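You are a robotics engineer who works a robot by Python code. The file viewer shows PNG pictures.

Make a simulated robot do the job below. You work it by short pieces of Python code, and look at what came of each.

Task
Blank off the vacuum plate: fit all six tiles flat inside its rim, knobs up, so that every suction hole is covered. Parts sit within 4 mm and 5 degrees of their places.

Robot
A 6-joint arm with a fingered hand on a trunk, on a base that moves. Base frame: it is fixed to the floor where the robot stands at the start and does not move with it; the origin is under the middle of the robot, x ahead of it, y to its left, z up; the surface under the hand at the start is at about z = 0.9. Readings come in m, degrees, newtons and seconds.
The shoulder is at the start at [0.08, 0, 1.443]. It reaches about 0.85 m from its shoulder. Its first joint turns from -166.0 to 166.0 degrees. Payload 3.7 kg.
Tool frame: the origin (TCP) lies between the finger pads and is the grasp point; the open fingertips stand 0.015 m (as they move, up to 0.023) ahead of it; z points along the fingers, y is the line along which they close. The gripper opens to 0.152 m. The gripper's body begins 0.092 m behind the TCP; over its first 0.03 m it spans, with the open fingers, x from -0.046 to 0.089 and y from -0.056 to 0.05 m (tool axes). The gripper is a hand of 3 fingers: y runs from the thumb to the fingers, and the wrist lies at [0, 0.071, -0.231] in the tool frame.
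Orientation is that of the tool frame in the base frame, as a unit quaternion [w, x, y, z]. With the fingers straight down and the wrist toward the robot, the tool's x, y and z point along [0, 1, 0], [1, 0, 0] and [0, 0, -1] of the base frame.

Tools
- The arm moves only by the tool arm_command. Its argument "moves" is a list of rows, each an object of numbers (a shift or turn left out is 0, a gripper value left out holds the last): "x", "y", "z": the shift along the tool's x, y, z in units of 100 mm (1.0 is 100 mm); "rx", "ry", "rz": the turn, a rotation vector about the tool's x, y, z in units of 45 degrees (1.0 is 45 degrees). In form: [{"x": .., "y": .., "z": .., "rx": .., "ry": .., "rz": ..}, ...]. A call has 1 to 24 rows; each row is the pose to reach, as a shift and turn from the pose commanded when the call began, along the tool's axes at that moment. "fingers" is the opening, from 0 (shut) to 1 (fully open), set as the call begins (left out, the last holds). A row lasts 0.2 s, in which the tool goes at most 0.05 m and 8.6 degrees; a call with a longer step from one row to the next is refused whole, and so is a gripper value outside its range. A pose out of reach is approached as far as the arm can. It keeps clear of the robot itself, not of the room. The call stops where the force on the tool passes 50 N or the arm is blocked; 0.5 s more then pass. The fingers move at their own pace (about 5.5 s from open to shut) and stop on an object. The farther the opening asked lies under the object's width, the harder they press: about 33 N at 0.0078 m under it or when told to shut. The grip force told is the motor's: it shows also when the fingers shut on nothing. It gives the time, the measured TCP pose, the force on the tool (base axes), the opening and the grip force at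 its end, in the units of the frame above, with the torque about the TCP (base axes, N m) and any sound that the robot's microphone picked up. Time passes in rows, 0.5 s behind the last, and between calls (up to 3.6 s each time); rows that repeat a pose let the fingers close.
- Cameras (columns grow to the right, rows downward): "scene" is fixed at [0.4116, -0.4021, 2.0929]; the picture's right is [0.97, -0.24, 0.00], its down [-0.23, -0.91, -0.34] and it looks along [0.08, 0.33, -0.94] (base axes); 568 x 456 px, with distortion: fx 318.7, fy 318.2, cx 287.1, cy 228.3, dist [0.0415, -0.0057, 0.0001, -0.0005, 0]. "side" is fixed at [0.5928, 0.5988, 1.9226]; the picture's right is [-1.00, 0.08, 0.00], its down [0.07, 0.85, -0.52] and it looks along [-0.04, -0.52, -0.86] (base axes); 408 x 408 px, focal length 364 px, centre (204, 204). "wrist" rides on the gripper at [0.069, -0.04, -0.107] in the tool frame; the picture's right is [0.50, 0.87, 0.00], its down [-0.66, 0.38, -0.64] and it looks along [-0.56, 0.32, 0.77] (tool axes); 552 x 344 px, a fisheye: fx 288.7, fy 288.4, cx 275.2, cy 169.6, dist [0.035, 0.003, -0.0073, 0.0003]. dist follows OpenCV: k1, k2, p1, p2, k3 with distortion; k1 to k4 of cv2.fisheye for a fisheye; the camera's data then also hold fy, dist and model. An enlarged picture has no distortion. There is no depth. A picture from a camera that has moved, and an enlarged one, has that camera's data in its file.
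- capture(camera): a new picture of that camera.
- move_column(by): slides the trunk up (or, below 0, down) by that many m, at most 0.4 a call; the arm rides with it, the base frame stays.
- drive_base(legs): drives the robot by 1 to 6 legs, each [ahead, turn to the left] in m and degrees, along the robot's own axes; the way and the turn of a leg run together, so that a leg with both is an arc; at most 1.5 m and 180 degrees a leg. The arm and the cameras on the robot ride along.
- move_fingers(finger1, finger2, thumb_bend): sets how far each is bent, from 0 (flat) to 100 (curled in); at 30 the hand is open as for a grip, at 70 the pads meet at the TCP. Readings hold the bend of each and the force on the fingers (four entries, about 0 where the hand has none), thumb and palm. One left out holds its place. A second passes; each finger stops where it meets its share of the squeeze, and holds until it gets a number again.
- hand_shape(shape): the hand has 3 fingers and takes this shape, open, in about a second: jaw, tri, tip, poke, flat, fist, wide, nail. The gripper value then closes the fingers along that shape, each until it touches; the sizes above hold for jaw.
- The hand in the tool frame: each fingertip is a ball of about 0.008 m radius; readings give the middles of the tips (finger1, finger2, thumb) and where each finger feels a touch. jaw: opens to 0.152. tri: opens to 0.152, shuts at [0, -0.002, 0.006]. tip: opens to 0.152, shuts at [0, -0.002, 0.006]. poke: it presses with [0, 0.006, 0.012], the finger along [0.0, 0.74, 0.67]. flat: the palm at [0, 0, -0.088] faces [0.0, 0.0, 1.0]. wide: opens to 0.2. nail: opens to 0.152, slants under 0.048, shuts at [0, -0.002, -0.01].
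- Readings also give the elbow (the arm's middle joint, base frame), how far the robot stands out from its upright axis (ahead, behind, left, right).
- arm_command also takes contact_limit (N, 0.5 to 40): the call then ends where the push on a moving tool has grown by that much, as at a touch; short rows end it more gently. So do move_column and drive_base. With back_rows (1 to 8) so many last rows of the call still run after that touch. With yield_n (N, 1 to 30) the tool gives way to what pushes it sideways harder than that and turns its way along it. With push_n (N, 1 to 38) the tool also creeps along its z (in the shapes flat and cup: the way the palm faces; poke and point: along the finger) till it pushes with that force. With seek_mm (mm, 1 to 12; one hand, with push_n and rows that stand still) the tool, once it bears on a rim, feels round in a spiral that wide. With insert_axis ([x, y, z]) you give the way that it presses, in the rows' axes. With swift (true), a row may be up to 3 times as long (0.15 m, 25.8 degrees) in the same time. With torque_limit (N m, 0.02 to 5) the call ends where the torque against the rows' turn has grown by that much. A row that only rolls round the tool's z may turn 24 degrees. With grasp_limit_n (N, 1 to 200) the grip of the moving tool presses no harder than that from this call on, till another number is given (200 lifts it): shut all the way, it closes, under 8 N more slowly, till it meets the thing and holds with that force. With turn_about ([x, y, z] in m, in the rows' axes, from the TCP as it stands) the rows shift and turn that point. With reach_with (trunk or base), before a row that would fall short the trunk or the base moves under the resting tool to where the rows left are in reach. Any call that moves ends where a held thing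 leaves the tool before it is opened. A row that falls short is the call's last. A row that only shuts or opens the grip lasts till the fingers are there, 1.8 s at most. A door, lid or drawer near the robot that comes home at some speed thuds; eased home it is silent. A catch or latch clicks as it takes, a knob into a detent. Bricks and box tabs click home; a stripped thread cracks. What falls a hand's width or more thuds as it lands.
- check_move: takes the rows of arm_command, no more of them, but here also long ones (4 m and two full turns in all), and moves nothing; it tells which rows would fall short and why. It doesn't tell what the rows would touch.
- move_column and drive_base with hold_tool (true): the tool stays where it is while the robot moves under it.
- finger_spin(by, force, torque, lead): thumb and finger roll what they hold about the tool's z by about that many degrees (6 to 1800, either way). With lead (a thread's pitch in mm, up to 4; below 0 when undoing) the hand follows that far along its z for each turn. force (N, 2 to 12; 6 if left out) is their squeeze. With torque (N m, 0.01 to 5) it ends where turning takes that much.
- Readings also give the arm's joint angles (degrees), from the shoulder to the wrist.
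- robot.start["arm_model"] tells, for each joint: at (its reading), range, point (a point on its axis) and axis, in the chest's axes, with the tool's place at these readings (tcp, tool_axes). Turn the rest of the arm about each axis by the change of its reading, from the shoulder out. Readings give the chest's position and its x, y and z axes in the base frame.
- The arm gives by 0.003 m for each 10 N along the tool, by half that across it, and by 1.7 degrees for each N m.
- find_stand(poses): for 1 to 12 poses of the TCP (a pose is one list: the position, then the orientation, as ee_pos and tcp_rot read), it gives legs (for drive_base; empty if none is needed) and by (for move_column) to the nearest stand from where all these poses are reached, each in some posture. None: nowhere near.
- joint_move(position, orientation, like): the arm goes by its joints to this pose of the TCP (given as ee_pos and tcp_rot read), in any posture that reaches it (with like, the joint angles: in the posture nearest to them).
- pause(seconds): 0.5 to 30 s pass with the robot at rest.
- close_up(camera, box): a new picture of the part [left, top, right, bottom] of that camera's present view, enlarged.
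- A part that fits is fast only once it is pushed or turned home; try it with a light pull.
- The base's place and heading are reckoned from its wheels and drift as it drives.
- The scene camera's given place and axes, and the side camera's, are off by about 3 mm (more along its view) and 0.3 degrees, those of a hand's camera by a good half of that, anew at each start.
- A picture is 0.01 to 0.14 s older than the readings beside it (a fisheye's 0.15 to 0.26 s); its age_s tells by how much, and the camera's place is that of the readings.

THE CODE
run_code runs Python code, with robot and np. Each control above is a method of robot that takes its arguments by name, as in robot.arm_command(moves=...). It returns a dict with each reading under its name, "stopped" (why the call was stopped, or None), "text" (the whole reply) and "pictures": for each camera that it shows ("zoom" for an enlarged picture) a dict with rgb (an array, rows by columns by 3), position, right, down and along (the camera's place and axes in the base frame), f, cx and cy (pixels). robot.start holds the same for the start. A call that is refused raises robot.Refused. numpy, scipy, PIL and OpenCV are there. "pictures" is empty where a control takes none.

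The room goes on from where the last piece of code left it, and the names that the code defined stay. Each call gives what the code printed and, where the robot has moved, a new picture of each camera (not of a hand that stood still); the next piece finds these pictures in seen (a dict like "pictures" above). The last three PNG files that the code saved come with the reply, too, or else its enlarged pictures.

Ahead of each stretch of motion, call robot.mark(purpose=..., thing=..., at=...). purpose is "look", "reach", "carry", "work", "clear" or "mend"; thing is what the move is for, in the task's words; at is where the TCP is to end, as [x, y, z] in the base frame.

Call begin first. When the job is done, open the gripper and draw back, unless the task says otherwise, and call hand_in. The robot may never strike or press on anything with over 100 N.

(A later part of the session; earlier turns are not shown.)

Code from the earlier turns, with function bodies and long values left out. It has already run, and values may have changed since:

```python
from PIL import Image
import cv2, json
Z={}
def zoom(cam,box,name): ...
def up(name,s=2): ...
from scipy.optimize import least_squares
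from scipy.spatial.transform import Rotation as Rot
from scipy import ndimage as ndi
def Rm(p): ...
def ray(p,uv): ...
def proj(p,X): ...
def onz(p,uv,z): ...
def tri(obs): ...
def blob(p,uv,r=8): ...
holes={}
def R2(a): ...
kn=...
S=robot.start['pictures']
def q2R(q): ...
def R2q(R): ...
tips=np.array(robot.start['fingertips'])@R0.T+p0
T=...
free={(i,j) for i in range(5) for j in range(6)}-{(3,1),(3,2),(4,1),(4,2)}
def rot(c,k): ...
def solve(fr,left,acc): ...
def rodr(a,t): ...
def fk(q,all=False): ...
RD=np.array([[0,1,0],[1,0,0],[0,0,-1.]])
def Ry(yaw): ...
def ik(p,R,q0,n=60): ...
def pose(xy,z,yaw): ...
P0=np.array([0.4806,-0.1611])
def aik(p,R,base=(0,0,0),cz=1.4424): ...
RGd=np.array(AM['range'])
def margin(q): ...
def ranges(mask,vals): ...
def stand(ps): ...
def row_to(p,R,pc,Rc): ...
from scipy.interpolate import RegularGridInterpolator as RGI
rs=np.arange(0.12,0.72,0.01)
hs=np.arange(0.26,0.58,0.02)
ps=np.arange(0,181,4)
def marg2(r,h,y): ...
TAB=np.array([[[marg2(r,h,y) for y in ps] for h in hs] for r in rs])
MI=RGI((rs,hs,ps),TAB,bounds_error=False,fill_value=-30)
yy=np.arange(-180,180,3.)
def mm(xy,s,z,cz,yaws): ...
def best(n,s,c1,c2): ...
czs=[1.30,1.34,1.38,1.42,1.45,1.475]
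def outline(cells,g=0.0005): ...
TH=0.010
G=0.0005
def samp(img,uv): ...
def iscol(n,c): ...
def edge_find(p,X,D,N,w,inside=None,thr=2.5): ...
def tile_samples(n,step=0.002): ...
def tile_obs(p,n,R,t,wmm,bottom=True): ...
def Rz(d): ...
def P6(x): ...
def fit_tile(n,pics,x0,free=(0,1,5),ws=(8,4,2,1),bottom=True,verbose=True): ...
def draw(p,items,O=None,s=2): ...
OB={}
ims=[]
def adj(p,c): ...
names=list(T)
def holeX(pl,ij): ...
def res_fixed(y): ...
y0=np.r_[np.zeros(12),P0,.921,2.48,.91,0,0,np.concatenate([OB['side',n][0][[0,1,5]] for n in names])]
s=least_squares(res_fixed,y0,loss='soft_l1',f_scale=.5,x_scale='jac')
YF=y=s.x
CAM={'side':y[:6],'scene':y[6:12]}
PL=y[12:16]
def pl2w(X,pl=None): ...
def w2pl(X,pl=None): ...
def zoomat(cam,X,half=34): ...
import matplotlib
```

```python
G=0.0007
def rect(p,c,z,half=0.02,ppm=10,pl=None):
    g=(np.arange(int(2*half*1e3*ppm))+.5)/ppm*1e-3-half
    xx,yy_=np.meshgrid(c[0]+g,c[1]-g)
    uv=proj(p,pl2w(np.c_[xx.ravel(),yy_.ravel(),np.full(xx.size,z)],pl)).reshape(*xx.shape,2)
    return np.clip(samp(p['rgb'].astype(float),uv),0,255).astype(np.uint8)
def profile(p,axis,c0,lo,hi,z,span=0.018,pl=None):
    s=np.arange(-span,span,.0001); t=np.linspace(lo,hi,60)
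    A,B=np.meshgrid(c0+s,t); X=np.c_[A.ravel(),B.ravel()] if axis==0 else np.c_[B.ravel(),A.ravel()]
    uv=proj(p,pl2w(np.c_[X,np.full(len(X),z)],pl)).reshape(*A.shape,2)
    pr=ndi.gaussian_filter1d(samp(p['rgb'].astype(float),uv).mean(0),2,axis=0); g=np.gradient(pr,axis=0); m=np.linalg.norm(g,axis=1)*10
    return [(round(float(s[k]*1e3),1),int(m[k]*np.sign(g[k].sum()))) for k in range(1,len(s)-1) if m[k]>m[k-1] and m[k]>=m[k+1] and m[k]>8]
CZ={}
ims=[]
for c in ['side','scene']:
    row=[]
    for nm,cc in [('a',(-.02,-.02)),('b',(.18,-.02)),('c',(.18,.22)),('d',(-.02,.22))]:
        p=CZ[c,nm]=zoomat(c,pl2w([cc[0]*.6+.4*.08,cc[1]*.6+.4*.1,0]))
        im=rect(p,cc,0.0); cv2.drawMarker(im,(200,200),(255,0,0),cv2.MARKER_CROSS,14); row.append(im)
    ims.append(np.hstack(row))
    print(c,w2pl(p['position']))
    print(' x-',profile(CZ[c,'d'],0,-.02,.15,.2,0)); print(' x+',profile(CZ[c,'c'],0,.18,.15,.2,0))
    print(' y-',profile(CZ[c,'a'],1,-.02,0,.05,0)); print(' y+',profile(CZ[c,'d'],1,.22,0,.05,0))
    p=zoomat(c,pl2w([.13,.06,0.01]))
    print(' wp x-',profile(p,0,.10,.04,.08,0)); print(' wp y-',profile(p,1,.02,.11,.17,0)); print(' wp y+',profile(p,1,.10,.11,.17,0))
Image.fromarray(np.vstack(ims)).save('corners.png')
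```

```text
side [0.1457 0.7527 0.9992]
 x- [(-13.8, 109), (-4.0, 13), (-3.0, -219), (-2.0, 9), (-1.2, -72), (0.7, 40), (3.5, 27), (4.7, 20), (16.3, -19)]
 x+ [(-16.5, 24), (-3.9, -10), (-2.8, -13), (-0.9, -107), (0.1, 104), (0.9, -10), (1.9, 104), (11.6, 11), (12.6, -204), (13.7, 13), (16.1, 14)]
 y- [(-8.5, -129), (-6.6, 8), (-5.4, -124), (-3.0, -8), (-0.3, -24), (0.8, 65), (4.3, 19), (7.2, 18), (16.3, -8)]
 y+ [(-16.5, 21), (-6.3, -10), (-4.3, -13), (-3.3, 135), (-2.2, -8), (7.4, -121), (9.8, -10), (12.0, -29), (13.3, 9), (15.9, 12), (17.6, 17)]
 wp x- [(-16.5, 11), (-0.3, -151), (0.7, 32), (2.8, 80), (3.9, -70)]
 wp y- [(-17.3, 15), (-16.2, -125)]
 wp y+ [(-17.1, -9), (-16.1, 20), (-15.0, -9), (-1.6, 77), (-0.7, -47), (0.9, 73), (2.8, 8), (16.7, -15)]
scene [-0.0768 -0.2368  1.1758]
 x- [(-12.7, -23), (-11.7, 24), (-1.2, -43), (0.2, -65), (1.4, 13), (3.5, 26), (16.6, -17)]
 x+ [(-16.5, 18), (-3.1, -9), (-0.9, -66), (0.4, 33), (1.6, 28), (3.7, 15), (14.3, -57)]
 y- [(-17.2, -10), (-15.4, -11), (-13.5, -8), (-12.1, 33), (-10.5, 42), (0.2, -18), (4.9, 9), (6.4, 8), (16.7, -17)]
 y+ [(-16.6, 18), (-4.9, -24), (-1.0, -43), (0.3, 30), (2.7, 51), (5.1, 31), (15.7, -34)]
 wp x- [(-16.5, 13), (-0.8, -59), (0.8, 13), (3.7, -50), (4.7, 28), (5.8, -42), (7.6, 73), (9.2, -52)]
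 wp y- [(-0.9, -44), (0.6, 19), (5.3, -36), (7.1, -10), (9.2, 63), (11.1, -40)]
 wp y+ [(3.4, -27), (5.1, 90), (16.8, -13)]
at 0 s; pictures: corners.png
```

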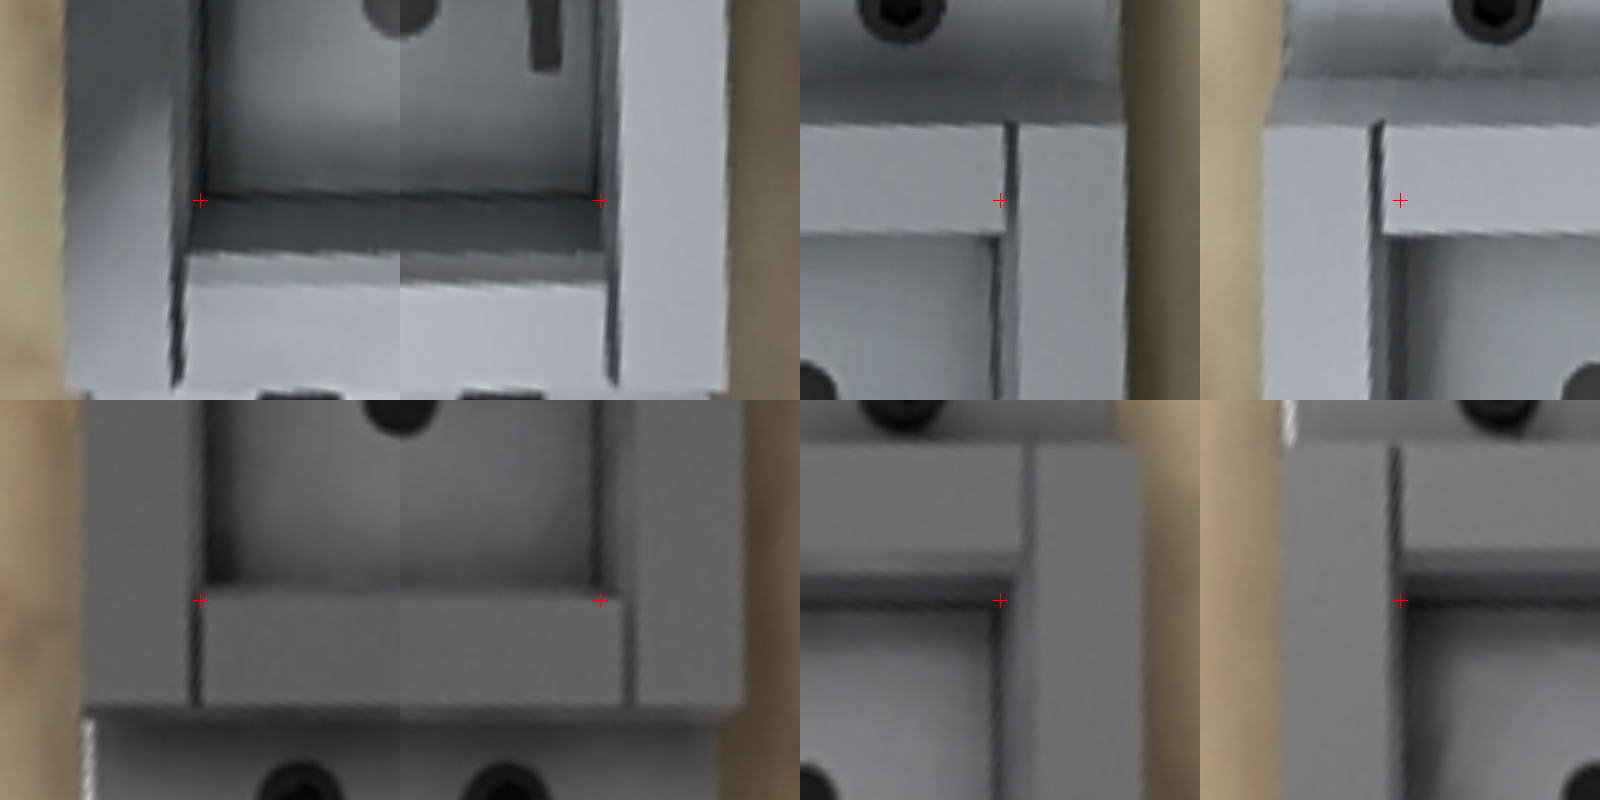

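```python
from scipy.interpolate import PchipInterpolator
ST=robot.start; LOG=[]
def upd(r,show=True):
    global ST
    ST=r; LOG.append({k:v for k,v in r.items() if k!='pictures'})
    if show:
        p,R=cur()
        print('t',r['time_s'],'stopped',r['stopped'],'p',p,'yaw',round(yawof(R),2),'z axis',R[:,2],'F',r['contact_force'],'M',r['wrist_torque'],'open',r['opening'],'grip',r['gripper_force'],'q',r['joint angles'],'chest',r['chest position'])
    return r
def cur(): return np.array(ST['ee_pos'],float),q2R(ST['tcp_rot'])
def yawof(R): M=R@RD.T; return np.degrees(np.arctan2(M[1,0]-M[0,1],M[0,0]+M[1,1]))
def basep():
    c=ST['chest position']; a=ST['chest axes'][0]; return (c[0],c[1],np.degrees(np.arctan2(a[1],a[0]))),c[2]
def IK(p,R,dz=0):
    b,cz=basep(); return aik(p,R,b,cz+dz)
def FK(q):
    b,cz=basep(); p,R=fk(np.radians(q)); return Rz(b[2])@p+[b[0],b[1],cz],Rz(b[2])@R
def retime(fn,vmax=.04,wmax=8.0,ramp=2.,nmin=2):
    u=np.linspace(0,1,401); PP=[fn(a) for a in u]
    ds=np.array([max(np.linalg.norm(b[0]-a[0])/vmax,np.degrees(Rot.from_matrix(a[1].T@b[1]).magnitude())/wmax) for a,b in zip(PP,PP[1:])])+1e-9
    s=np.r_[0,np.cumsum(ds)]; n=nmin
    while True:
        k=np.arange(n); v=np.minimum(1,np.minimum(k+1,n-k)/ramp)
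        if v.sum()>=s[-1]: break
        n+=1
    return [fn(min(1,a)) for a in np.interp(np.cumsum(v)/v.sum()*s[-1],s,u)]
def cpath(wps,us=None,**kw):
    """wps: (x,y,z,yaw[,tiltx,tilty]) after the present pose; smooth Cartesian path"""
    p,R=cur(); y0=yawof(R); y0+=360*round((wps[0][3]-y0)/360)
    tl=np.degrees(Rot.from_matrix(R@Ry(y0).T).as_rotvec())
    W=np.array([np.r_[p,y0,tl[:2]]]+[np.r_[w,0,0][:6] for w in wps],float)
    if us is None:
        d=np.diff(W,axis=0); us=np.r_[0,np.cumsum(np.sqrt(np.hypot(np.linalg.norm(d[:,:3],axis=1)/.04,np.linalg.norm(d[:,3:],axis=1)/8))+1e-6)]
    f=PchipInterpolator(np.array(us)/us[-1],W)
    def fn(u):
        w=f(u); return w[:3],Rot.from_rotvec(np.radians([w[4],w[5],0])).as_matrix()@Ry(w[3])
    return retime(fn,**kw)
def rows(path):
    p,R=cur(); return [row_to(a,b,p,R) for a,b in path]
def show(path,pts=None):
    pts=np.array(ST['fingertips']) if pts is None else pts
    for a,b in path:
        q=IK(a,b); print(a.round(3),'yaw %.0f tilt %.0f'%(yawof(b),np.degrees(np.arccos(min(1,-b[2,2])))),'low %.3f'%(pts@b.T+a)[:,2].min(),None if q is None else q.round(0))
def go(path,**kw): return upd(robot.arm_command(moves=rows(path),**kw))
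for n in T:
    T[n]['goal']=holeX(PL,T[n]['cell'])[0,:2]; T[n]['d']=(PL[3]+90*T[n]['k']-T[n]['yaw']+180)%360-180
for cz in [1.28,1.3,1.32,1.34]: print(cz,best('yellow',np.array([.08,0]),cz,cz))
for z in [.93,.98]: print(IK(np.r_[T['yellow']['xy']+[.003,0],z],Ry(124),-.14),IK(np.r_[T['yellow']['goal'],z+.02],Ry(102),-.14))
path=cpath([(.383,-.347,.945,20),(.385,-.347,1.0,72)]); show(path)
```

```text
1.28 (np.float64(12.3), 165)
1.3 (np.float64(10.9), 162)
1.32 (np.float64(9.1), 159)
1.34 (np.float64(6.7), 156)
[  34.0329   58.4788    0.       40.6033  -15.7909  -62.1027 -155.2914] [ -12.1767   51.8977    0.       59.1269  -41.9935 -106.0593 -103.7501]
[  34.0329   60.1639    0.       47.8371  -14.7624  -70.708  -157.8534] [ -12.1767   55.2229    0.       63.2683  -43.7248 -111.5368 -109.1132]
[ 0.381 -0.347  0.927] yaw 4 tilt 0 low 0.920 [  43.   39.    0.   49.  -31. -115.  -53.]
[ 0.382 -0.347  0.935] yaw 11 tilt 0 low 0.928 [  42.   38.    0.   54.  -34. -114.  -61.]
[ 0.383 -0.347  0.943] yaw 18 tilt 0 low 0.936 [  41.   36.    0.   59.  -37. -113.  -69.]
[ 0.383 -0.347  0.951] yaw 25 tilt 0 low 0.944 [  41.   34.    0.   64.  -39. -111.  -76.]
[ 0.384 -0.347  0.958] yaw 32 tilt 0 low 0.952 [  40.   32.    0.   69.  -41. -109.  -84.]
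[ 0.384 -0.347  0.966] yaw 40 tilt 0 low 0.960 [  40.   31.    0.   73.  -41. -107.  -91.]
[ 0.384 -0.347  0.974] yaw 47 tilt 0 low 0.967 [  40.   30.    0.   77.  -42. -105.  -98.]
[ 0.385 -0.347  0.981] yaw 54 tilt 0 low 0.975 [  40.   28.    0.   81.  -41. -102. -106.]
[ 0.385 -0.347  0.989] yaw 61 tilt 0 low 0.982 [  40.   27.    0.   85.  -40. -100. -113.]
[ 0.385 -0.347  0.996] yaw 68 tilt 0 low 0.990 [  40.   26.    0.   88.  -38.  -97. -120.]
[ 0.385 -0.347  1.   ] yaw 72 tilt 0 low 0.993 [  41.   25.    0.   90.  -37.  -96. -123.]
at 0 s; pictures: none, as the robot has not moved
```

```python
path=cpath([(.381,-.347,.940,22),(.382,-.347,0.99,72)])
print(robot.check_move(moves=rows(path))['text'])
robot.mark(purpose='reach',thing='yellow tile',at=[0.595,-0.380,0.93])
r=go(path,fingers=0.30)
print(r['text'])
```

```text
every row is in reach
fingertips at the last pose, as now bent (base frame): [[0.325, -0.285, 0.984], [0.463, -0.33, 0.984], [0.355, -0.427, 0.984]]
t 2.7 stopped None p [ 0.3807 -0.3461  0.9889] yaw 72.17 z axis [-0.002   0.0003 -1.    ] F [-0.8, 0.0, 0.1] M [-0.04, 0.03, 0.01] open 0.0457 grip 0.1 q [40.9, 24.5, 0.0, 89.3, -36.5, -94.5, -122.5] chest [0.0006, -0.0003, 1.4424]
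time_s: 2.7
ee_pos: [0.3807, -0.3461, 0.9889]
tcp_rot: [-0.001, 0.155, 0.988, 0.0]
contact_force: [-0.8, 0.0, 0.1]
wrist_torque: [-0.04, 0.03, 0.01]
opening: 0.0457
gripper_force: 0.1
shape: jaw
bend: [58.0, 58.0, 58.0]
finger forces: [0.0, 0.0, 0.0, 0.0, 0.1, 0.0]
fingertips: [[0.0267, 0.015, 0.0056], [-0.027, 0.0151, 0.0062], [0.0006, -0.0318, 0.0057]]
joint angles: [40.9, 24.5, 0.0, 89.3, -36.5, -94.5, -122.5]
elbow: [0.2126, -0.111, 1.1467]
joints allow a turn about the tool's z of: [40.0, -50.0]
trunk travel left (down, up): [-0.803, 0.037]
robot x, y, heading: [0.0005, -0.0006, 0.1]
stands out: [0.46, 0.268, 0.304, 0.42]
chest position: [0.0006, -0.0003, 1.4424]
chest axes: [[1.0, 0.0, 0.0], [0.0, 1.0, 0.0001], [0.0, -0.0001, 1.0]]
at 3 s; pictures: scene, wrist, side
```

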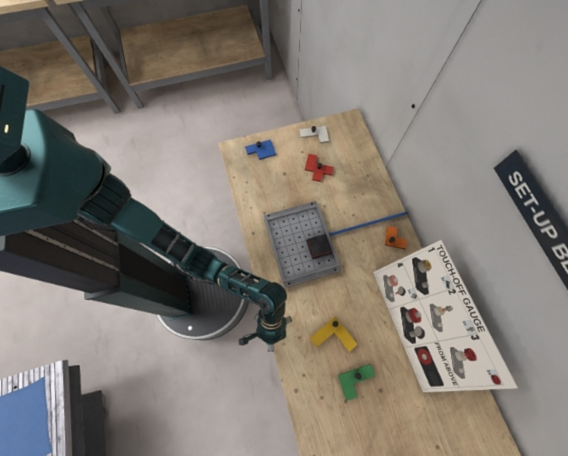

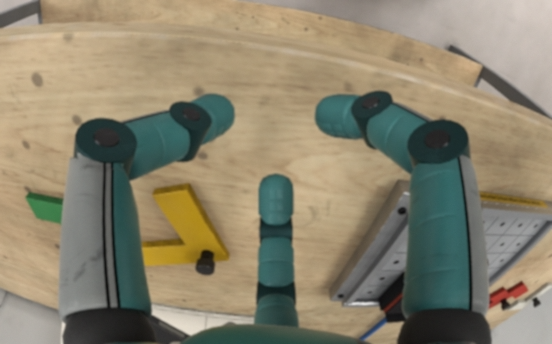

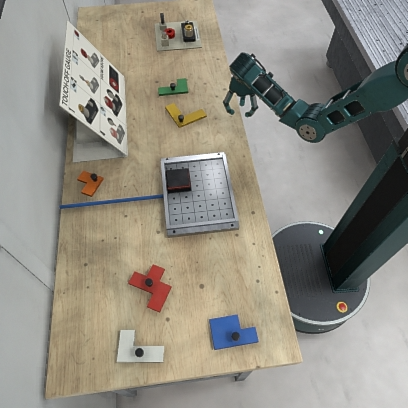

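```python
W0=seen['wrist']; W0pose=cur()
zoom('wrist',[412,10,552,130],'w_shelf_l'); up('w_shelf_l')
zoom('wrist',[0,0,120,80],'w_shelf_r')
zoom('wrist',[130,170,250,290],'w0_yellow')
zoom('wrist',[320,170,440,320],'w0_plate')
zoom('wrist',[470,180,552,320],'w0_plate2')
zoom('wrist',[170,60,390,240],'w0_fingers')
up('w_shelf_l'); up('w_shelf_r')
zoom('side',[208,55,276,123],'side_hand1'); up('side_hand1')
```

```text
w_shelf_l (552, 552, 3) {'position': array([ 0.3028, -0.3639,  1.0971]), 'right': array([-0.2115,  0.9774, -0.0008]), 'down': array([0.7494, 0.1627, 0.6419]), 'along': array([ 0.6275,  0.1352, -0.7668]), 'f': 513.5, 'cx': -262.7, 'cy': 548.9, 'age_s': 0.16}
w_shelf_r (552, 552, 3) {'position': array([ 0.3028, -0.3639,  1.0971]), 'right': array([-0.2115,  0.9774, -0.0008]), 'down': array([0.7494, 0.1627, 0.6419]), 'along': array([ 0.6275,  0.1352, -0.7668]), 'f': 554.1, 'cx': 888.9, 'cy': 647.5, 'age_s': 0.16}
w0_yellow (552, 552, 3) {'position': array([ 0.3028, -0.3639,  1.0971]), 'right': array([-0.2115,  0.9774, -0.0008]), 'down': array([0.7494, 0.1627, 0.6419]), 'along': array([ 0.6275,  0.1352, -0.7668]), 'f': 1125.3, 'cx': 650.3, 'cy': 5.1, 'age_s': 0.16}
w0_plate (552, 552, 3) {'position': array([ 0.3028, -0.3639,  1.0971]), 'right': array([-0.2115,  0.9774, -0.0008]), 'down': array([0.7494, 0.1627, 0.6419]), 'along': array([ 0.6275,  0.1352, -0.7668]), 'f': 865.8, 'cx': -94.6, 'cy': -1.4, 'age_s': 0.16}
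w0_plate2 (552, 552, 3) {'position': array([ 0.3028, -0.3639,  1.0971]), 'right': array([-0.2115,  0.9774, -0.0008]), 'down': array([0.7494, 0.1627, 0.6419]), 'along': array([ 0.6275,  0.1352, -0.7668]), 'f': 687.2, 'cx': -527.5, 'cy': -29.1, 'age_s': 0.16}
w0_fingers (552, 552, 3) {'position': array([ 0.3028, -0.3639,  1.0971]), 'right': array([-0.2115,  0.9774, -0.0008]), 'down': array([0.7494, 0.1627, 0.6419]), 'along': array([ 0.6275,  0.1352, -0.7668]), 'f': 661.1, 'cx': 262.6, 'cy': 327.6, 'age_s': 0.16}
side_hand1 (408, 408, 3) {'position': array([0.5928, 0.5988, 1.9226]), 'right': array([-0.9966,  0.0819,  0.    ]), 'down': array([ 0.07  ,  0.8523, -0.5184]), 'along': array([-0.0425, -0.5166, -0.8551]), 'f': 2183.2, 'cx': -24.0, 'cy': 894.0, 'age_s': 0.041}
at 3 s; pictures: w_shelf_l.png, w_shelf_r.png, side_hand1.png
```

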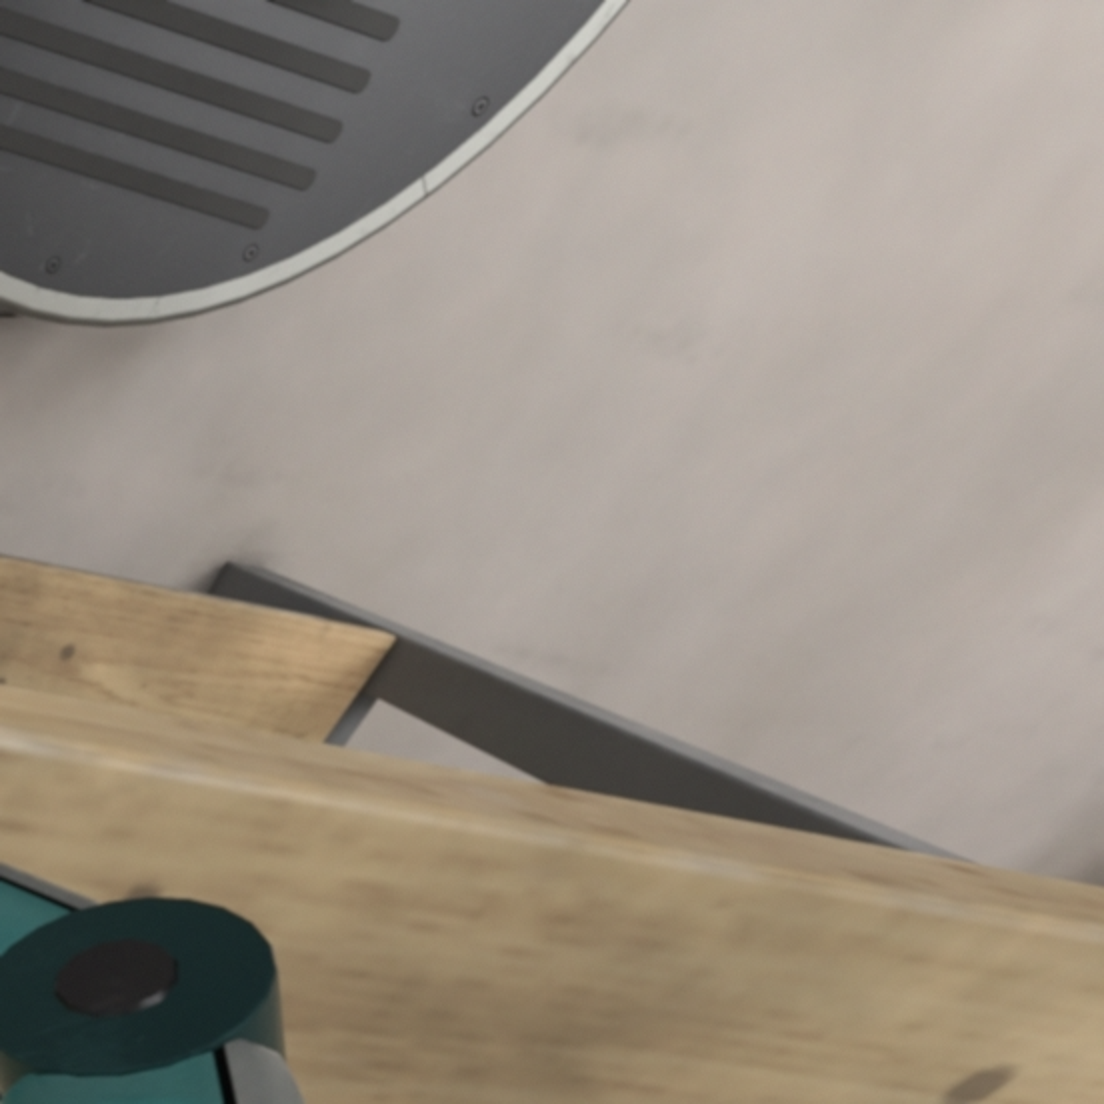

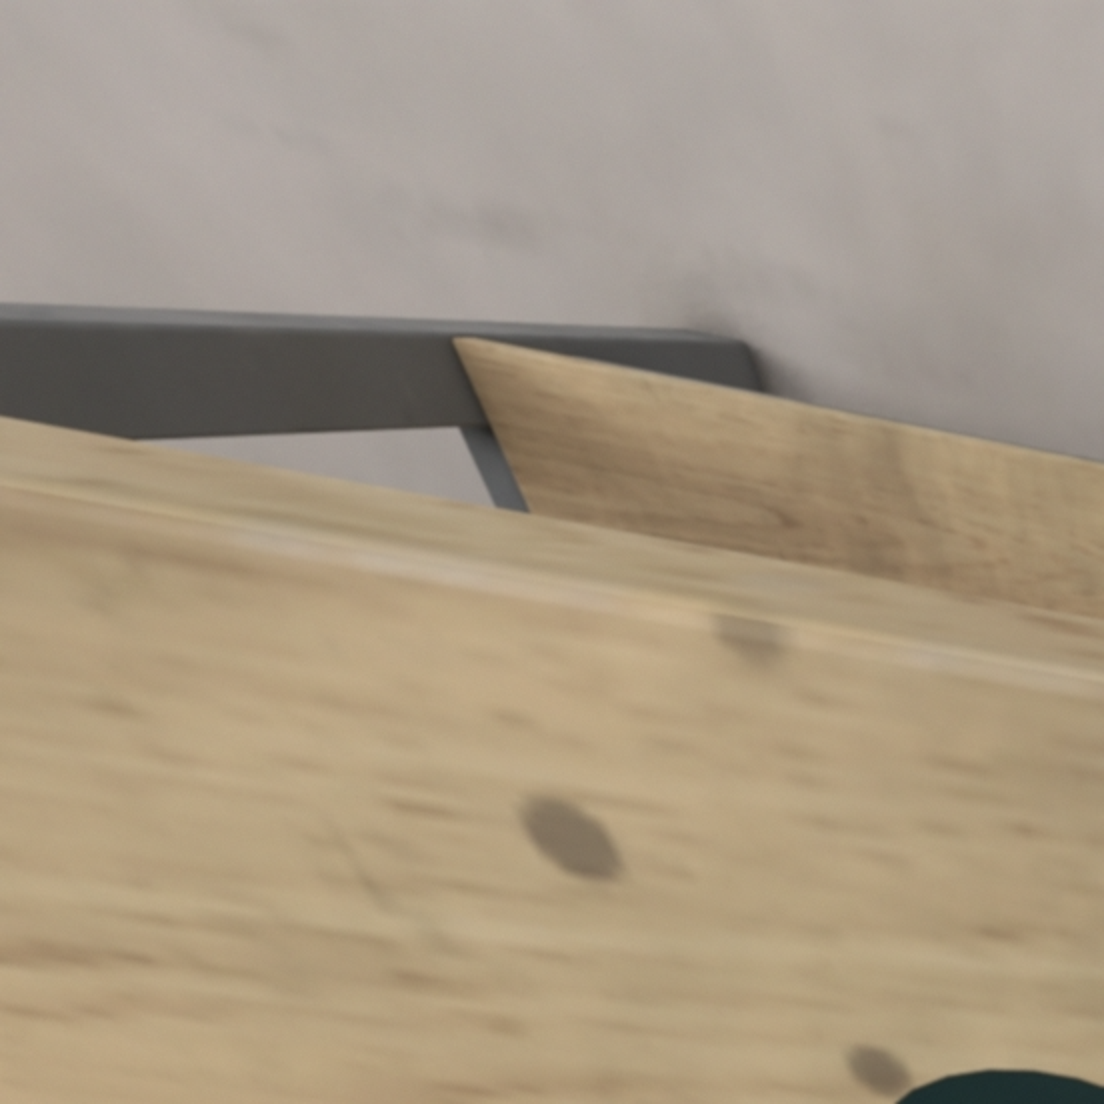

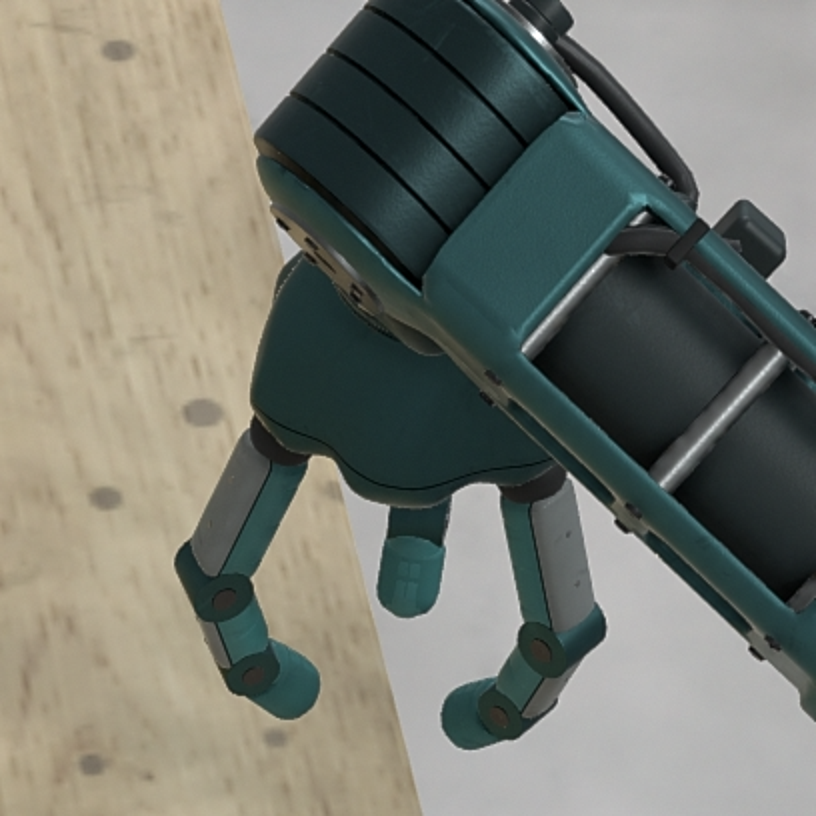

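```python
print('leg feet',onz(Z['w_shelf_l'],np.array([(228,562)])/2,0),onz(Z['w_shelf_r'],np.array([(745,341)])/2,0))
for z in [.16,.18,.2,.22]: print(z,onz(Z['w_shelf_l'],np.array([(396,636)])/2,z),onz(Z['w_shelf_r'],np.array([(455,338)])/2,z))
CMD=(np.array([.382,-.347,.99]),Ry(72))
def go(path,**kw):
    global CMD
    p,R=cur(); rw=rows(path); a,b=path[-1]
    r=robot.arm_command(moves=rw,**kw)
    CMD=(CMD[0]+CMD[1]@R.T@(a-p),CMD[1]@R.T@b)
    upd(r); p,R=cur()
    print('   meas-target mm',((p-a)*1e3).round(1),np.degrees(Rot.from_matrix(R@b.T).as_rotvec()).round(2),' meas-cmd mm',((p-CMD[0])*1e3).round(1),np.degrees(Rot.from_matrix(R@CMD[1].T).as_rotvec()).round(2))
    for l in r['text'].split('\n'):
        if l.split(':')[0] not in robot.start and not l.startswith('joints allow'): print('   >',l)
    return r
xy=T['yellow']['xy']+[.003,0]
path=cpath([(.49,-.365,1.06,100),(xy[0],xy[1],1.09,122)]); show(path)
print(IK(np.r_[xy,.935],Ry(122),-.12),IK(np.r_[T['yellow']['goal'],1.0],Ry(100),-.12))
print(robot.check_move(moves=rows(path))['text'])
r=go(path); W1=r['pictures']['wrist']; W1pose=cur()
```

```text
leg feet [[0.3838 0.3998 0.    ]] [[ 0.4522 -1.1258  0.    ]]
0.16 [[0.3922 0.4692 0.16  ]] [[ 0.4681 -1.1958  0.16  ]]
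0.18 [[0.3903 0.4514 0.18  ]] [[ 0.4646 -1.178   0.18  ]]
0.2 [[0.3884 0.4336 0.2   ]] [[ 0.461  -1.1603  0.2   ]]
0.22 [[0.3865 0.4158 0.22  ]] [[ 0.4575 -1.1425  0.22  ]]
[ 0.394 -0.349  1.   ] yaw 76 tilt 0 low 0.994 [  40.   26.    0.   89.  -35.  -94. -125.]
[ 0.42  -0.353  1.02 ] yaw 83 tilt 0 low 1.014 [  39.   30.    0.   87.  -33.  -93. -131.]
[ 0.449 -0.358  1.039] yaw 90 tilt 0 low 1.033 [  38.   34.    0.   84.  -30.  -90. -136.]
[ 0.478 -0.363  1.055] yaw 97 tilt 0 low 1.049 [  37.   38.    0.   79.  -27.  -87. -141.]
[ 0.51  -0.368  1.068] yaw 104 tilt 0 low 1.061 [  36.   43.    0.   73.  -24.  -83. -145.]
[ 0.543 -0.373  1.079] yaw 112 tilt 0 low 1.073 [  35.   48.    0.   64.  -21.  -78. -149.]
[ 0.578 -0.378  1.087] yaw 119 tilt 0 low 1.081 [  34.   55.    0.   52.  -18.  -71. -153.]
[ 0.595 -0.38   1.09 ] yaw 122 tilt 0 low 1.084 [  34.   59.    0.   43.  -17.  -66. -154.]
[  33.8144   58.9269    0.       36.3735  -17.8732  -59.1197 -151.6167] [ -12.1612   54.2768    0.       60.754   -43.2188 -110.2445 -105.1885]
every row is in reach
fingertips at the last pose, as now bent (base frame): [[0.565, -0.383, 1.085], [0.611, -0.354, 1.085], [0.612, -0.408, 1.085]]
t 4.8 stopped None p [ 0.5966 -0.3809  1.0915] yaw 121.8 z axis [-0.0025  0.0014 -1.    ] F [-0.3, -0.4, 0.5] M [-0.05, -0.01, 0.0] open 0.0458 grip 0.1 q [33.8, 60.3, 0.0, 41.3, -17.0, -65.4, -153.7] chest [0.001, -0.0005, 1.4424]
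   meas-target mm [ 1.4 -1.   1.5] [ 0.08  0.14 -0.2 ]  meas-cmd mm [ 0.4  0.5 -0. ] [ 0.1   0.25 -0.04]
Traceback (most recent call last):
  File "code17", line 19, in <module>
    r=go(path); W1=r['pictures']['wrist']; W1pose=cur()
                   ~~~~~~~~~~~~~^^^^^^^^^
KeyError: 'wrist'
at 5 s; pictures: scene, wrist, side
```

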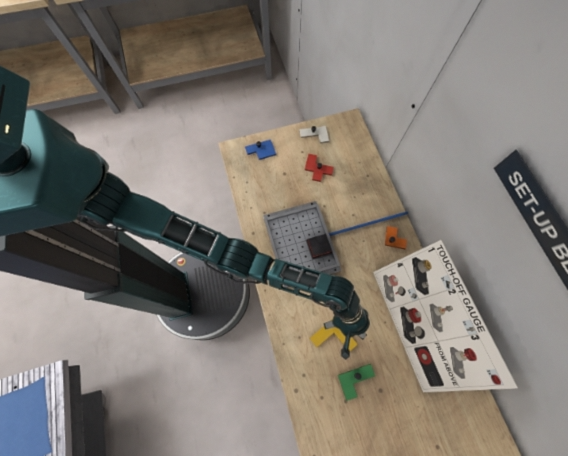

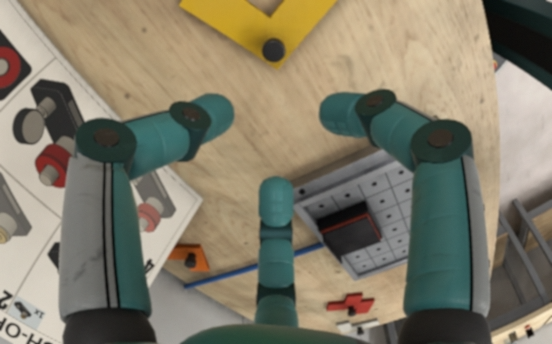

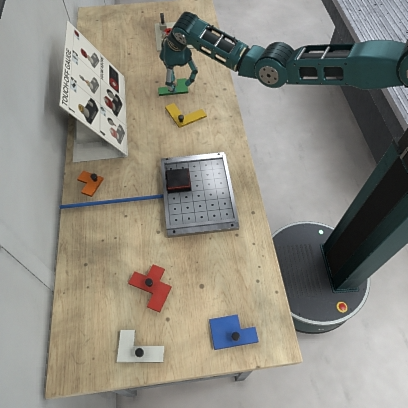

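```python
def wz(box):
    return robot.close_up(camera='wrist',box=[float(b) for b in box])['pictures']['zoom']
VIEWS=[dict(pose=W0pose,cmd=(np.array([.382,-.347,.99]),Ry(72)),pics={'yellow':[Z['w0_yellow']],'plate':[Z['w0_plate'],Z['w0_plate2']]})]
VIEWS.append(dict(pose=cur(),cmd=CMD,pics={'yellow':[wz([175,0,345,100])],'plate':[wz([295,150,420,280])],'orange':[wz([160,230,220,290])],'red':[wz([320,275,380,335])]}))
def column(by):
    global CMD
    r=upd(robot.move_column(by=by)); CMD=(CMD[0]+[0,0,by],CMD[1]); p,R=cur()
    print('   meas-cmd mm',((p-CMD[0])*1e3).round(1),np.degrees(Rot.from_matrix(R@CMD[1].T).as_rotvec()).round(2))
column(-0.12)
VIEWS.append(dict(pose=cur(),cmd=CMD,pics={'yellow':[wz([130,0,400,170])]}))
ims=[]
for v in VIEWS:
    p=v['pics']['yellow'][0]
    x,O=fit_tile('yellow',[p],np.r_[xy,.91,0,0,T['yellow']['yaw']]); x,O=fit_tile('yellow',[p],x,free=(0,1,2,5),ws=(2,1)); ims.append(draw(p,[('yellow',x)],O[0],1))
Image.fromarray(np.hstack(ims)).save('fit.png')
```

```text
t 6.7 stopped None p [ 0.5956 -0.3814  0.9728] yaw 121.69 z axis [ 0.  0. -1.] F [-0.5, 0.1, 0.2] M [0.01, -0.04, -0.01] open 0.0458 grip 0.1 q [33.9, 60.2, 0.0, 41.7, -17.0, -65.5, -153.6] chest [0.0003, -0.0005, 1.3215]
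   meas-cmd mm [-0.6 -0.   1.3] [ 0.02  0.11 -0.15]
yellow [ 0.5973 -0.381   0.91    0.      0.     24.3115] n [176] med mm 0.054
yellow [ 0.5903 -0.3808  0.9152  0.      0.     24.2449] n [284] med mm 0.15
yellow [ 0.5969 -0.3804  0.91    0.      0.     24.5537] n [145] med mm 0.088
yellow [ 0.596  -0.3823  0.9156  0.      0.     24.6139] n [185] med mm 0.084
numpy/_core/fromnumeric.py:3860: RuntimeWarning: Mean of empty slice.
  return _methods._mean(a, axis=axis, dtype=dtype,
numpy/_core/_methods.py:144: RuntimeWarning: invalid value encountered in scalar divide
  ret = ret.dtype.type(ret / rcount)
yellow [ 0.5324 -0.4007  0.91    0.      0.     26.0137] n [0] med mm nan
yellow [ 0.5324 -0.4007  0.91    0.      0.     26.0137] n [0] med mm nan
at 7 s; pictures: scene, wrist, side, fit.png
```

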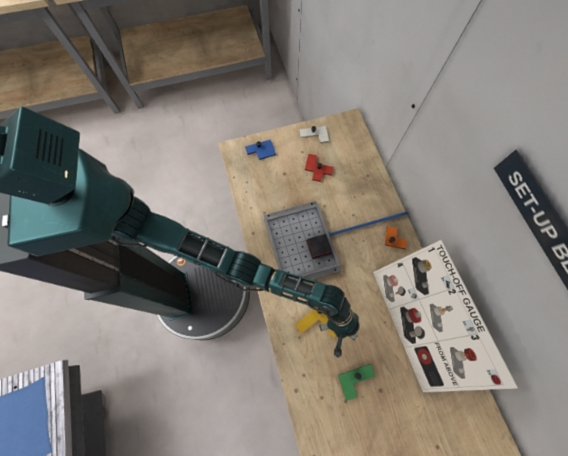

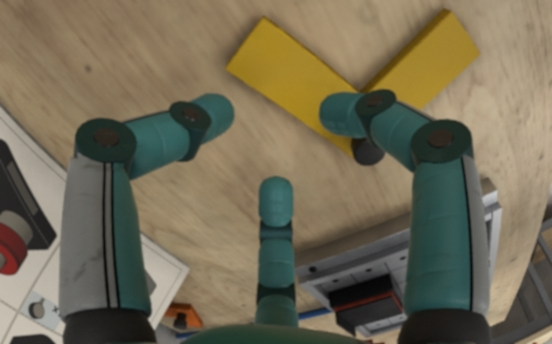

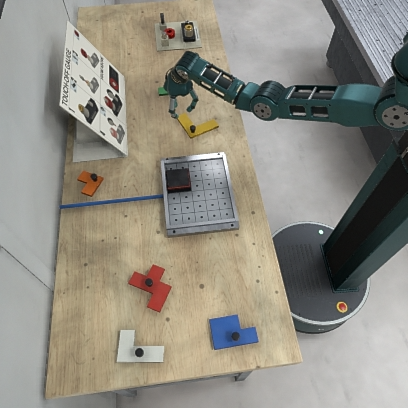

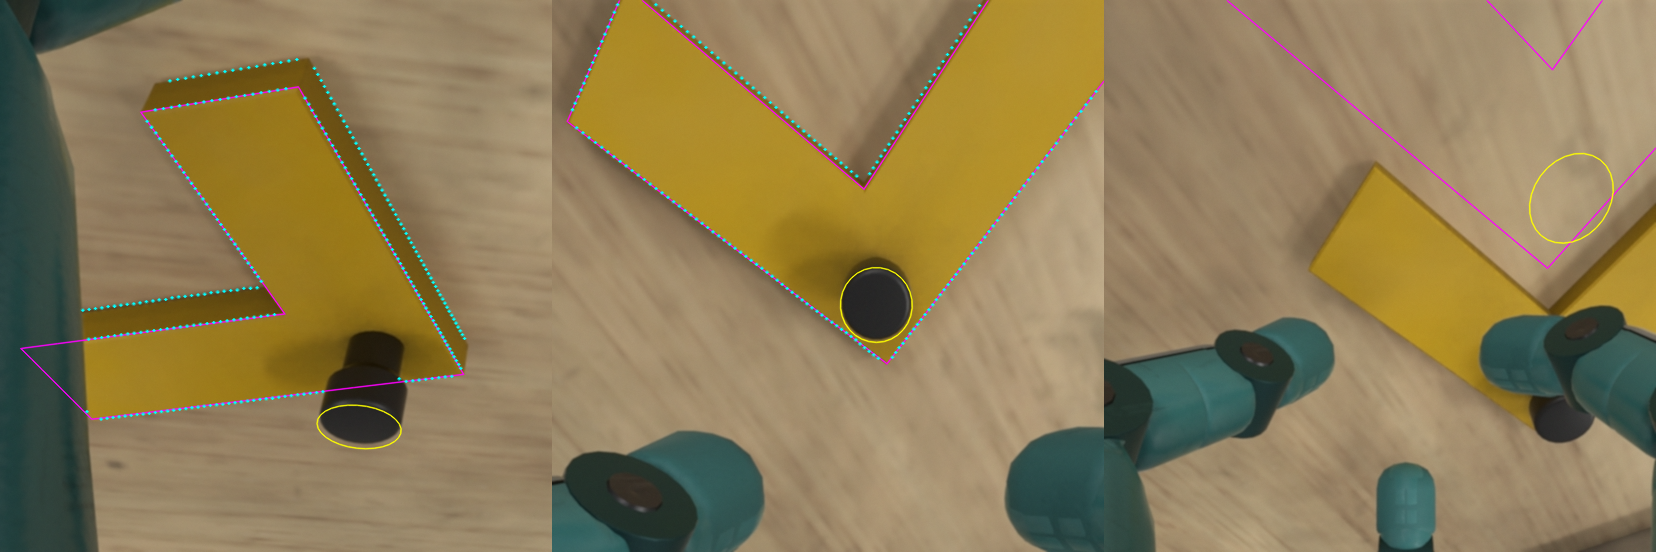

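```python
print(ST['text'])
k=onz(seen['wrist'],(368,152),.935)[0]; print(k, onz(adj(seen['side'],CAM['side']),(193,128),.935))
pw=wz([215,0,490,180]); VIEWS[-1]['pics']={'yellow2':[pw],'plate':[wz([295,235,420,344])]}
x,O=fit_tile('yellow',[pw],np.r_[k[:2],.91,0,0,24.5],ws=(12,8,4,2,1)); im1=draw(pw,[('yellow',x)],O[0],1)
fit_tile('yellow',[pw],x,free=(0,1,2,5),ws=(2,1))
ps_=zoomat('side',k); x2,O=fit_tile('yellow',[ps_],x); OB['side','yellow2']=(x2,O[0]); im2=cv2.resize(draw(ps_,[('yellow',x2)],O[0],1),(552,552))
Image.fromarray(np.hstack([im1,im2])).save('fit.png')
for n in T:
    if n=='yellow': continue
    c='scene' if n=='green' else 'side'
    xx,_=fit_tile(n,[zoomat(c,np.r_[T[n]['xy'],.91])],np.r_[T[n]['xy'],.91,0,0,T[n]['yaw']],ws=(4,2,1)); print('   shift mm',(xx[:2]-T[n]['xy'])*1e3)
p=zoomat('side',pl2w([.08,.1,0]),50)
print([ (blob(p,proj(p,holeX(PL,ij))[0])-proj(p,holeX(PL,ij))[0]).round(2) for ij in [(0,0),(4,5),(0,5)]])
```

```text
time_s: 6.7
ee_pos: [0.5956, -0.3814, 0.9728]
tcp_rot: [0.0, -0.273, 0.962, 0.0]
contact_force: [-0.5, 0.1, 0.2]
wrist_torque: [0.01, -0.04, -0.01]
opening: 0.0458
gripper_force: 0.1
shape: jaw
bend: [58.0, 58.0, 58.0]
finger forces: [0.1, 0.0, 0.1, 0.1, 0.0, 0.1]
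fingertips: [[0.0271, 0.0157, 0.0055], [-0.0272, 0.0161, 0.0059], [0.0006, -0.0318, 0.0057]]
joint angles: [33.9, 60.2, 0.0, 41.7, -17.0, -65.5, -153.6]
elbow: [0.3395, -0.1729, 1.1833]
trunk travel left (down, up): [-0.683, 0.157]
robot x, y, heading: [0.0005, -0.0006, 0.1]
stands out: [0.647, 0.268, 0.304, 0.481]
chest position: [0.0003, -0.0005, 1.3215]
chest axes: [[1.0, 0.0, 0.0002], [0.0, 1.0, 0.0], [-0.0002, 0.0, 1.0]]
[ 0.5547 -0.3293  0.935 ] [[ 0.5518 -0.3188  0.935 ]]
yellow [ 0.5539 -0.3262  0.91    0.      0.     23.5923] n [202] med mm 0.245
yellow [ 0.5531 -0.3279  0.9132  0.      0.     23.9411] n [227] med mm 0.099
yellow [ 0.216   0.4314  0.91    0.      0.     23.7937] n [0] med mm nan
blue [0.4899 0.4097 0.91   0.     0.     4.5885] n [183] med mm 0.14
   shift mm [-0.8461 -0.0391]
white [ 0.7405  0.427   0.91    0.      0.     -5.2981] n [178] med mm 0.141
   shift mm [-0.1673 -0.2483]
red [  0.7153   0.2444   0.91     0.       0.     -27.0005] n [215] med mm 0.112
   shift mm [ 0.0623 -0.0014]
orange [  0.8951  -0.1353   0.91     0.       0.     -26.5468] n [200] med mm 0.103
   shift mm [0.059  0.0039]
green [ 0.6154 -0.5549  0.91    0.      0.      3.367 ] n [181] med mm 0.115
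   shift mm [-0.0526 -0.3571]
[array([ 0.1 , -0.15]), array([-0.17,  0.16]), array([0.21, 0.06])]
at 7 s; pictures: fit.png
```

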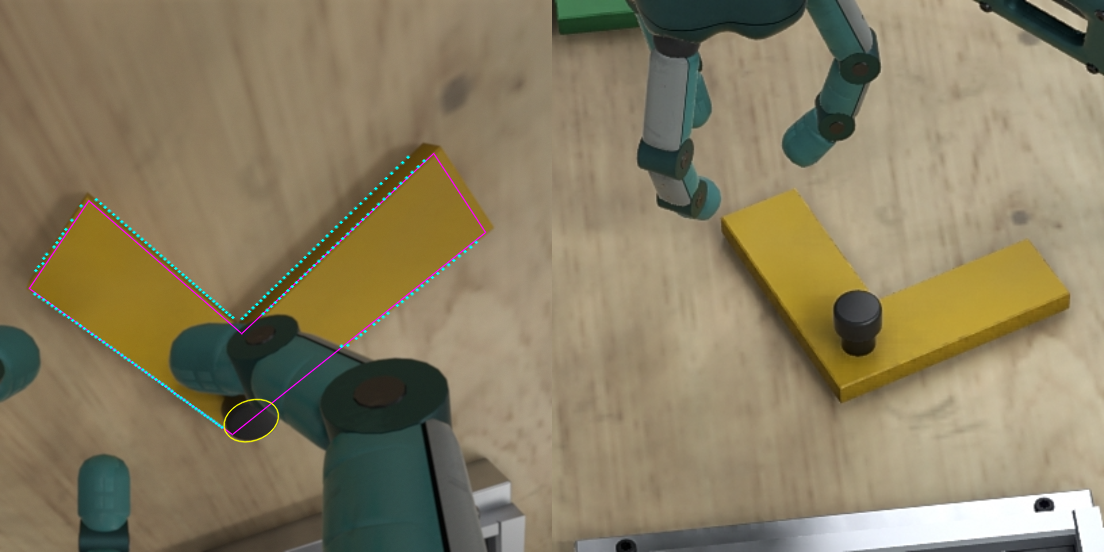

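```python
def fit_tile(n,pics,x0,free=(0,1,5),ws=(8,4,2,1),bottom=True,verbose=True,wts=None):
    x=np.array(x0,float); free=list(free); sc=np.array([1e-3]*3+[1]*3)[free]
    wts=wts or [1]*len(pics)
    for w in ws:
        R,t=P6(x); O=[tile_obs(p,n,R,t,w,bottom) for p in pics]
        def res(y):
            xx=x.copy(); xx[free]+=y*sc; R,t=P6(xx)
            return np.concatenate([k*((proj(p,o[0]@R.T+t)-o[1])*o[2]).sum(1)*np.linalg.norm(p['position']-t)/p['f']*1e3 for p,o,k in zip(pics,O,wts)]+[y*0.02])
        s=least_squares(res,np.zeros(len(free)),loss='cauchy',f_scale=w/5)
        x[free]+=s.x*sc
    if verbose: print(n,x,'n',[len(o[0]) for o in O],'med mm',np.median(np.abs(s.fun)).round(3))
    return x,O
x2,O=fit_tile('yellow',[ps_],x); Oy2=O[0]
def unadj(p,c):
    q=dict(p); q.update({k:S[c][k] for k in ['position','right','down','along']}); return q
def wadj(p,c):
    M=Rm(p); q=dict(p); q['position']=p['position']+np.array(c[:3])*1e-3@M
    q['right'],q['down'],q['along']=Rot.from_rotvec(np.radians(c[3:6])).as_matrix().T@M
    return q
def hole_obs(p,pl=None,search=0.006,cells=None):
    pl=PL if pl is None else pl; out={}
    H,W=p['rgb'].shape[:2]
    for ij in (cells if cells is not None else sorted(free)):
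        c=np.array(ij)*.04
        X=pl2w(np.r_[c,0],pl); uv=proj(p,X)[0]
        if not(8<uv[0]<W-8 and 8<uv[1]<H-8) or (X-p['position'])@p['along']<0.02: continue
        half=search+.008; ppm=4
        im=rect(p,c,0,half,ppm,pl).astype(float); g=im.mean(2); n=len(g)
        a=(np.arange(-26,27))/ppm; rr=np.hypot(*np.meshgrid(a,a)); tm=np.clip((rr-4)/.8+.5,0,1).astype(np.float32)
        m=cv2.matchTemplate(g.astype(np.float32),tm,cv2.TM_CCOEFF_NORMED); i,j=np.unravel_index(m.argmax(),m.shape)
        if m.max()<.93 or not(0<i<len(m)-1 and 0<j<len(m)-1): continue
        di=.5*(m[i-1,j]-m[i+1,j])/(m[i-1,j]-2*m[i,j]+m[i+1,j]); dj=.5*(m[i,j-1]-m[i,j+1])/(m[i,j-1]-2*m[i,j]+m[i,j+1])
        cc=c+[(j+dj+26.5)/ppm*1e-3-half,-((i+di+26.5)/ppm*1e-3-half)]
        out[ij]=proj(p,pl2w(np.r_[cc,0],pl))[0]
    return out
names2=names+['yellow2']
X0={n:np.r_[T[n]['xy']+[.004,0],T[n]['yaw']] for n in names}; X0['yellow2']=x[[0,1,5]]
def collect(WC,pl,X0,tz=.91,search=.01):
    WO=[]
    for vi,v in enumerate(VIEWS):
        for n,pp in v['pics'].items():
            for p in pp:
                if n=='plate':
                    h=hole_obs(wadj(p,WC),pl,search); print(vi,'holes',list(h))
                    if h: WO.append((vi,n,p,h))
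                else:
                    xx,O=fit_tile(n.rstrip('2'),[wadj(p,WC)],np.r_[X0[n][:2],tz,0,0,X0[n][2]],verbose=False)
                    xx,O=fit_tile(n.rstrip('2'),[wadj(p,WC)],xx,free=(0,1,2,5),ws=(2,1)); WO.append((vi,n,p,O[0]))
    return WO
WO=collect(np.zeros(6),PL+[.004,0,0,0],X0)
FO=[(c,n,Z[c+'_'+n],OB[c,n][1]) for c in CAM for n in names]+[('side','yellow2',unadj(ps_,'side'),Oy2)]
def res_all(y):
    C={'side':y[:6],'scene':y[6:12]}; pl=y[12:16]; tz,dg,dth=y[16:19]; XT=dict(zip(names2,y[19:40].reshape(-1,3))); WC=y[40:46]; V=y[46:].reshape(-1,6); r=[]
    def tres(p,n,o,sg):
        x=XT[n]; X=o[0]*[1,1,1+dth/10]-o[3]*dg*1e-3
        return ((proj(p,X@Rz(x[2]).T+[x[0],x[1],tz])-o[1])*o[2]).sum(1)/sg
    for c in C:
        r+= [C[c][:3]/3.5,C[c][3:]/.25]
        p=adj(Z[c+'_plate'],C[c]); r.append((proj(p,holeX(pl,list(holes)))-np.array([h[c=='scene'] for h in holes.values()])).ravel()/.25)
    for c,n,p,o in FO: r.append(tres(adj(p,C[c]),n,o,4 if n=='white' else 2))
    for vi,n,p,o in WO:
        p=adj(wadj(p,WC),V[vi])
        r.append((proj(p,holeX(pl,list(o)))-np.array(list(o.values()))).ravel()/.4 if n=='plate' else tres(p,n,o,2))
    r+=[WC[:3]/2,WC[3:]/.15,(V/[.6,.6,.6,.1,.1,.1]).ravel(),[(tz-.91)/.002]]
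    return np.concatenate(r)
y0=np.r_[YF,x2[[0,1,5]],np.zeros(6+6*len(VIEWS))]
def bundle(y0):
    s=least_squares(res_all,y0,loss='soft_l1',f_scale=1,x_scale='jac'); y=s.x
    print('cams',y[:6],y[6:12],'\nplate',y[12:16],'tz,dg,dth',y[16:19]); print(dict(zip(names2,y[19:40].reshape(-1,3))), np.median(np.abs(s.fun))); print('wrist',y[40:46]); print(y[46:].reshape(-1,6))
    return y
YA=bundle(y0)
```

```text
yellow [ 0.5471 -0.3196  0.91    0.      0.     23.8483] n [99] med mm 0.137
yellow [ 0.5903 -0.3808  0.9152  0.      0.     24.2449] n [284] med mm 0.148
0 holes [(2, 0)]
0 holes [(0, 3), (0, 4), (0, 5), (1, 4), (1, 5), (2, 5)]
yellow [ 0.596  -0.3823  0.9156  0.      0.     24.6137] n [185] med mm 0.083
1 holes [(1, 0), (2, 0), (2, 1), (2, 2), (2, 3), (2, 4), (2, 5), (3, 4), (3, 5), (4, 4), (4, 5)]
orange [  0.8923  -0.1409   0.9215   0.       0.     -25.9903] n [156] med mm 0.084
red [  0.7148   0.2418   0.9164   0.       0.     -26.6626] n [190] med mm 0.14
yellow [ 0.5531 -0.3279  0.9132  0.      0.     23.9385] n [222] med mm 0.093
2 holes []
cams [-0.3649 -0.4304 -2.8149  0.0964  0.1475 -0.0483] [ 2.4037  2.7997  2.1065 -0.1274 -0.0359  0.2231] 
plate [ 0.4802 -0.1592  0.9201  2.6021] tz,dg,dth [0.911  0.089  0.2842]
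{'blue': array([0.4905, 0.4112, 4.7323]), 'white': array([ 0.7407,  0.4294, -5.152 ]), 'red': array([  0.7155,   0.2465, -26.8995]), 'orange': array([  0.8962,  -0.1326, -26.3465]), 'yellow': array([ 0.5942, -0.3778, 24.3449]), 'green': array([ 0.6178, -0.5523,  3.5589]), 'yellow2': array([ 0.5517, -0.324 , 23.9495])} 0.1650434971244955
wrist [2.6834 1.0522 4.5266 0.139  0.0174 0.0965]
[[ 0.3376 -0.1372  0.0274 -0.0646 -0.0173  0.0474]
 [-0.0309  0.2375 -1.2745  0.0515  0.1754 -0.1662]
 [-0.3636 -0.1427  0.658  -0.0579  0.0129  0.0206]]
at 7 s; pictures: none, as the robot has not moved
```

```python
def setcal(y):
    global CAM,PL,WC,TZ
    CAM={'side':y[:6],'scene':y[6:12]}; PL=y[12:16].copy(); WC=y[40:46]; TZ=y[16]
    XT=dict(zip(names2,y[19:40].reshape(-1,3)))
    for n in T:
        x=XT['yellow2' if n=='yellow' else n]; T[n]['xy']=x[:2].copy(); T[n]['yaw']=x[2]
        T[n]['goal']=holeX(PL,T[n]['cell'])[0,:2]; T[n]['d']=(PL[3]+90*T[n]['k']-T[n]['yaw']+180)%360-180
setcal(YA); G=0.00075
def draw_tips(p,s=2,r=.008,im=None):
    pp,R=cur(); im=cv2.resize(p['rgb'],None,fx=s,fy=s,interpolation=cv2.INTER_CUBIC) if im is None else im
    for t in np.array(ST['fingertips'])@R.T+pp:
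        d=t-p['position']; d/=np.linalg.norm(d); a=np.cross(d,[0,0,1]); a/=np.linalg.norm(a); b=np.cross(d,a); th=np.linspace(0,6.283,40)[:,None]
        uv=proj(p,t+r*(np.cos(th)*a+np.sin(th)*b))*s-.5
        cv2.polylines(im,[np.int32(uv*16)],True,(255,255,0),1,cv2.LINE_AA,4)
    return im
a=draw_tips(wadj(wz([170,60,390,240]),WC),1.5); b=draw_tips(zoomat('side',cur()[0],20),828/408)
Image.fromarray(np.hstack([a,b])).save('tips.png')
for yaw in [118,124,130]: print(IK(np.r_[T['yellow']['xy'],.936],Ry(yaw)),IK(np.r_[T['yellow']['goal'],1.0],Ry(yaw+T['yellow']['d'])))
```

```text
[  30.7798   42.4818    0.       71.2173  -19.8656  -78.7192 -151.052 ] [ -12.3283   55.62      0.       58.0233  -43.4182 -111.4327 -101.6776]
[  31.5174   41.8315    0.       72.5225  -15.8403  -77.4541 -157.243 ] [ -12.3644   53.9879    0.       61.5891  -42.8842 -109.1318 -107.3031]
[  32.3006   41.3381    0.       73.5099  -11.598   -76.4697 -163.5126] [ -12.3194   52.4589    0.       64.9198  -41.8782 -106.8124 -112.78  ]
at 7 s; pictures: tips.png
```

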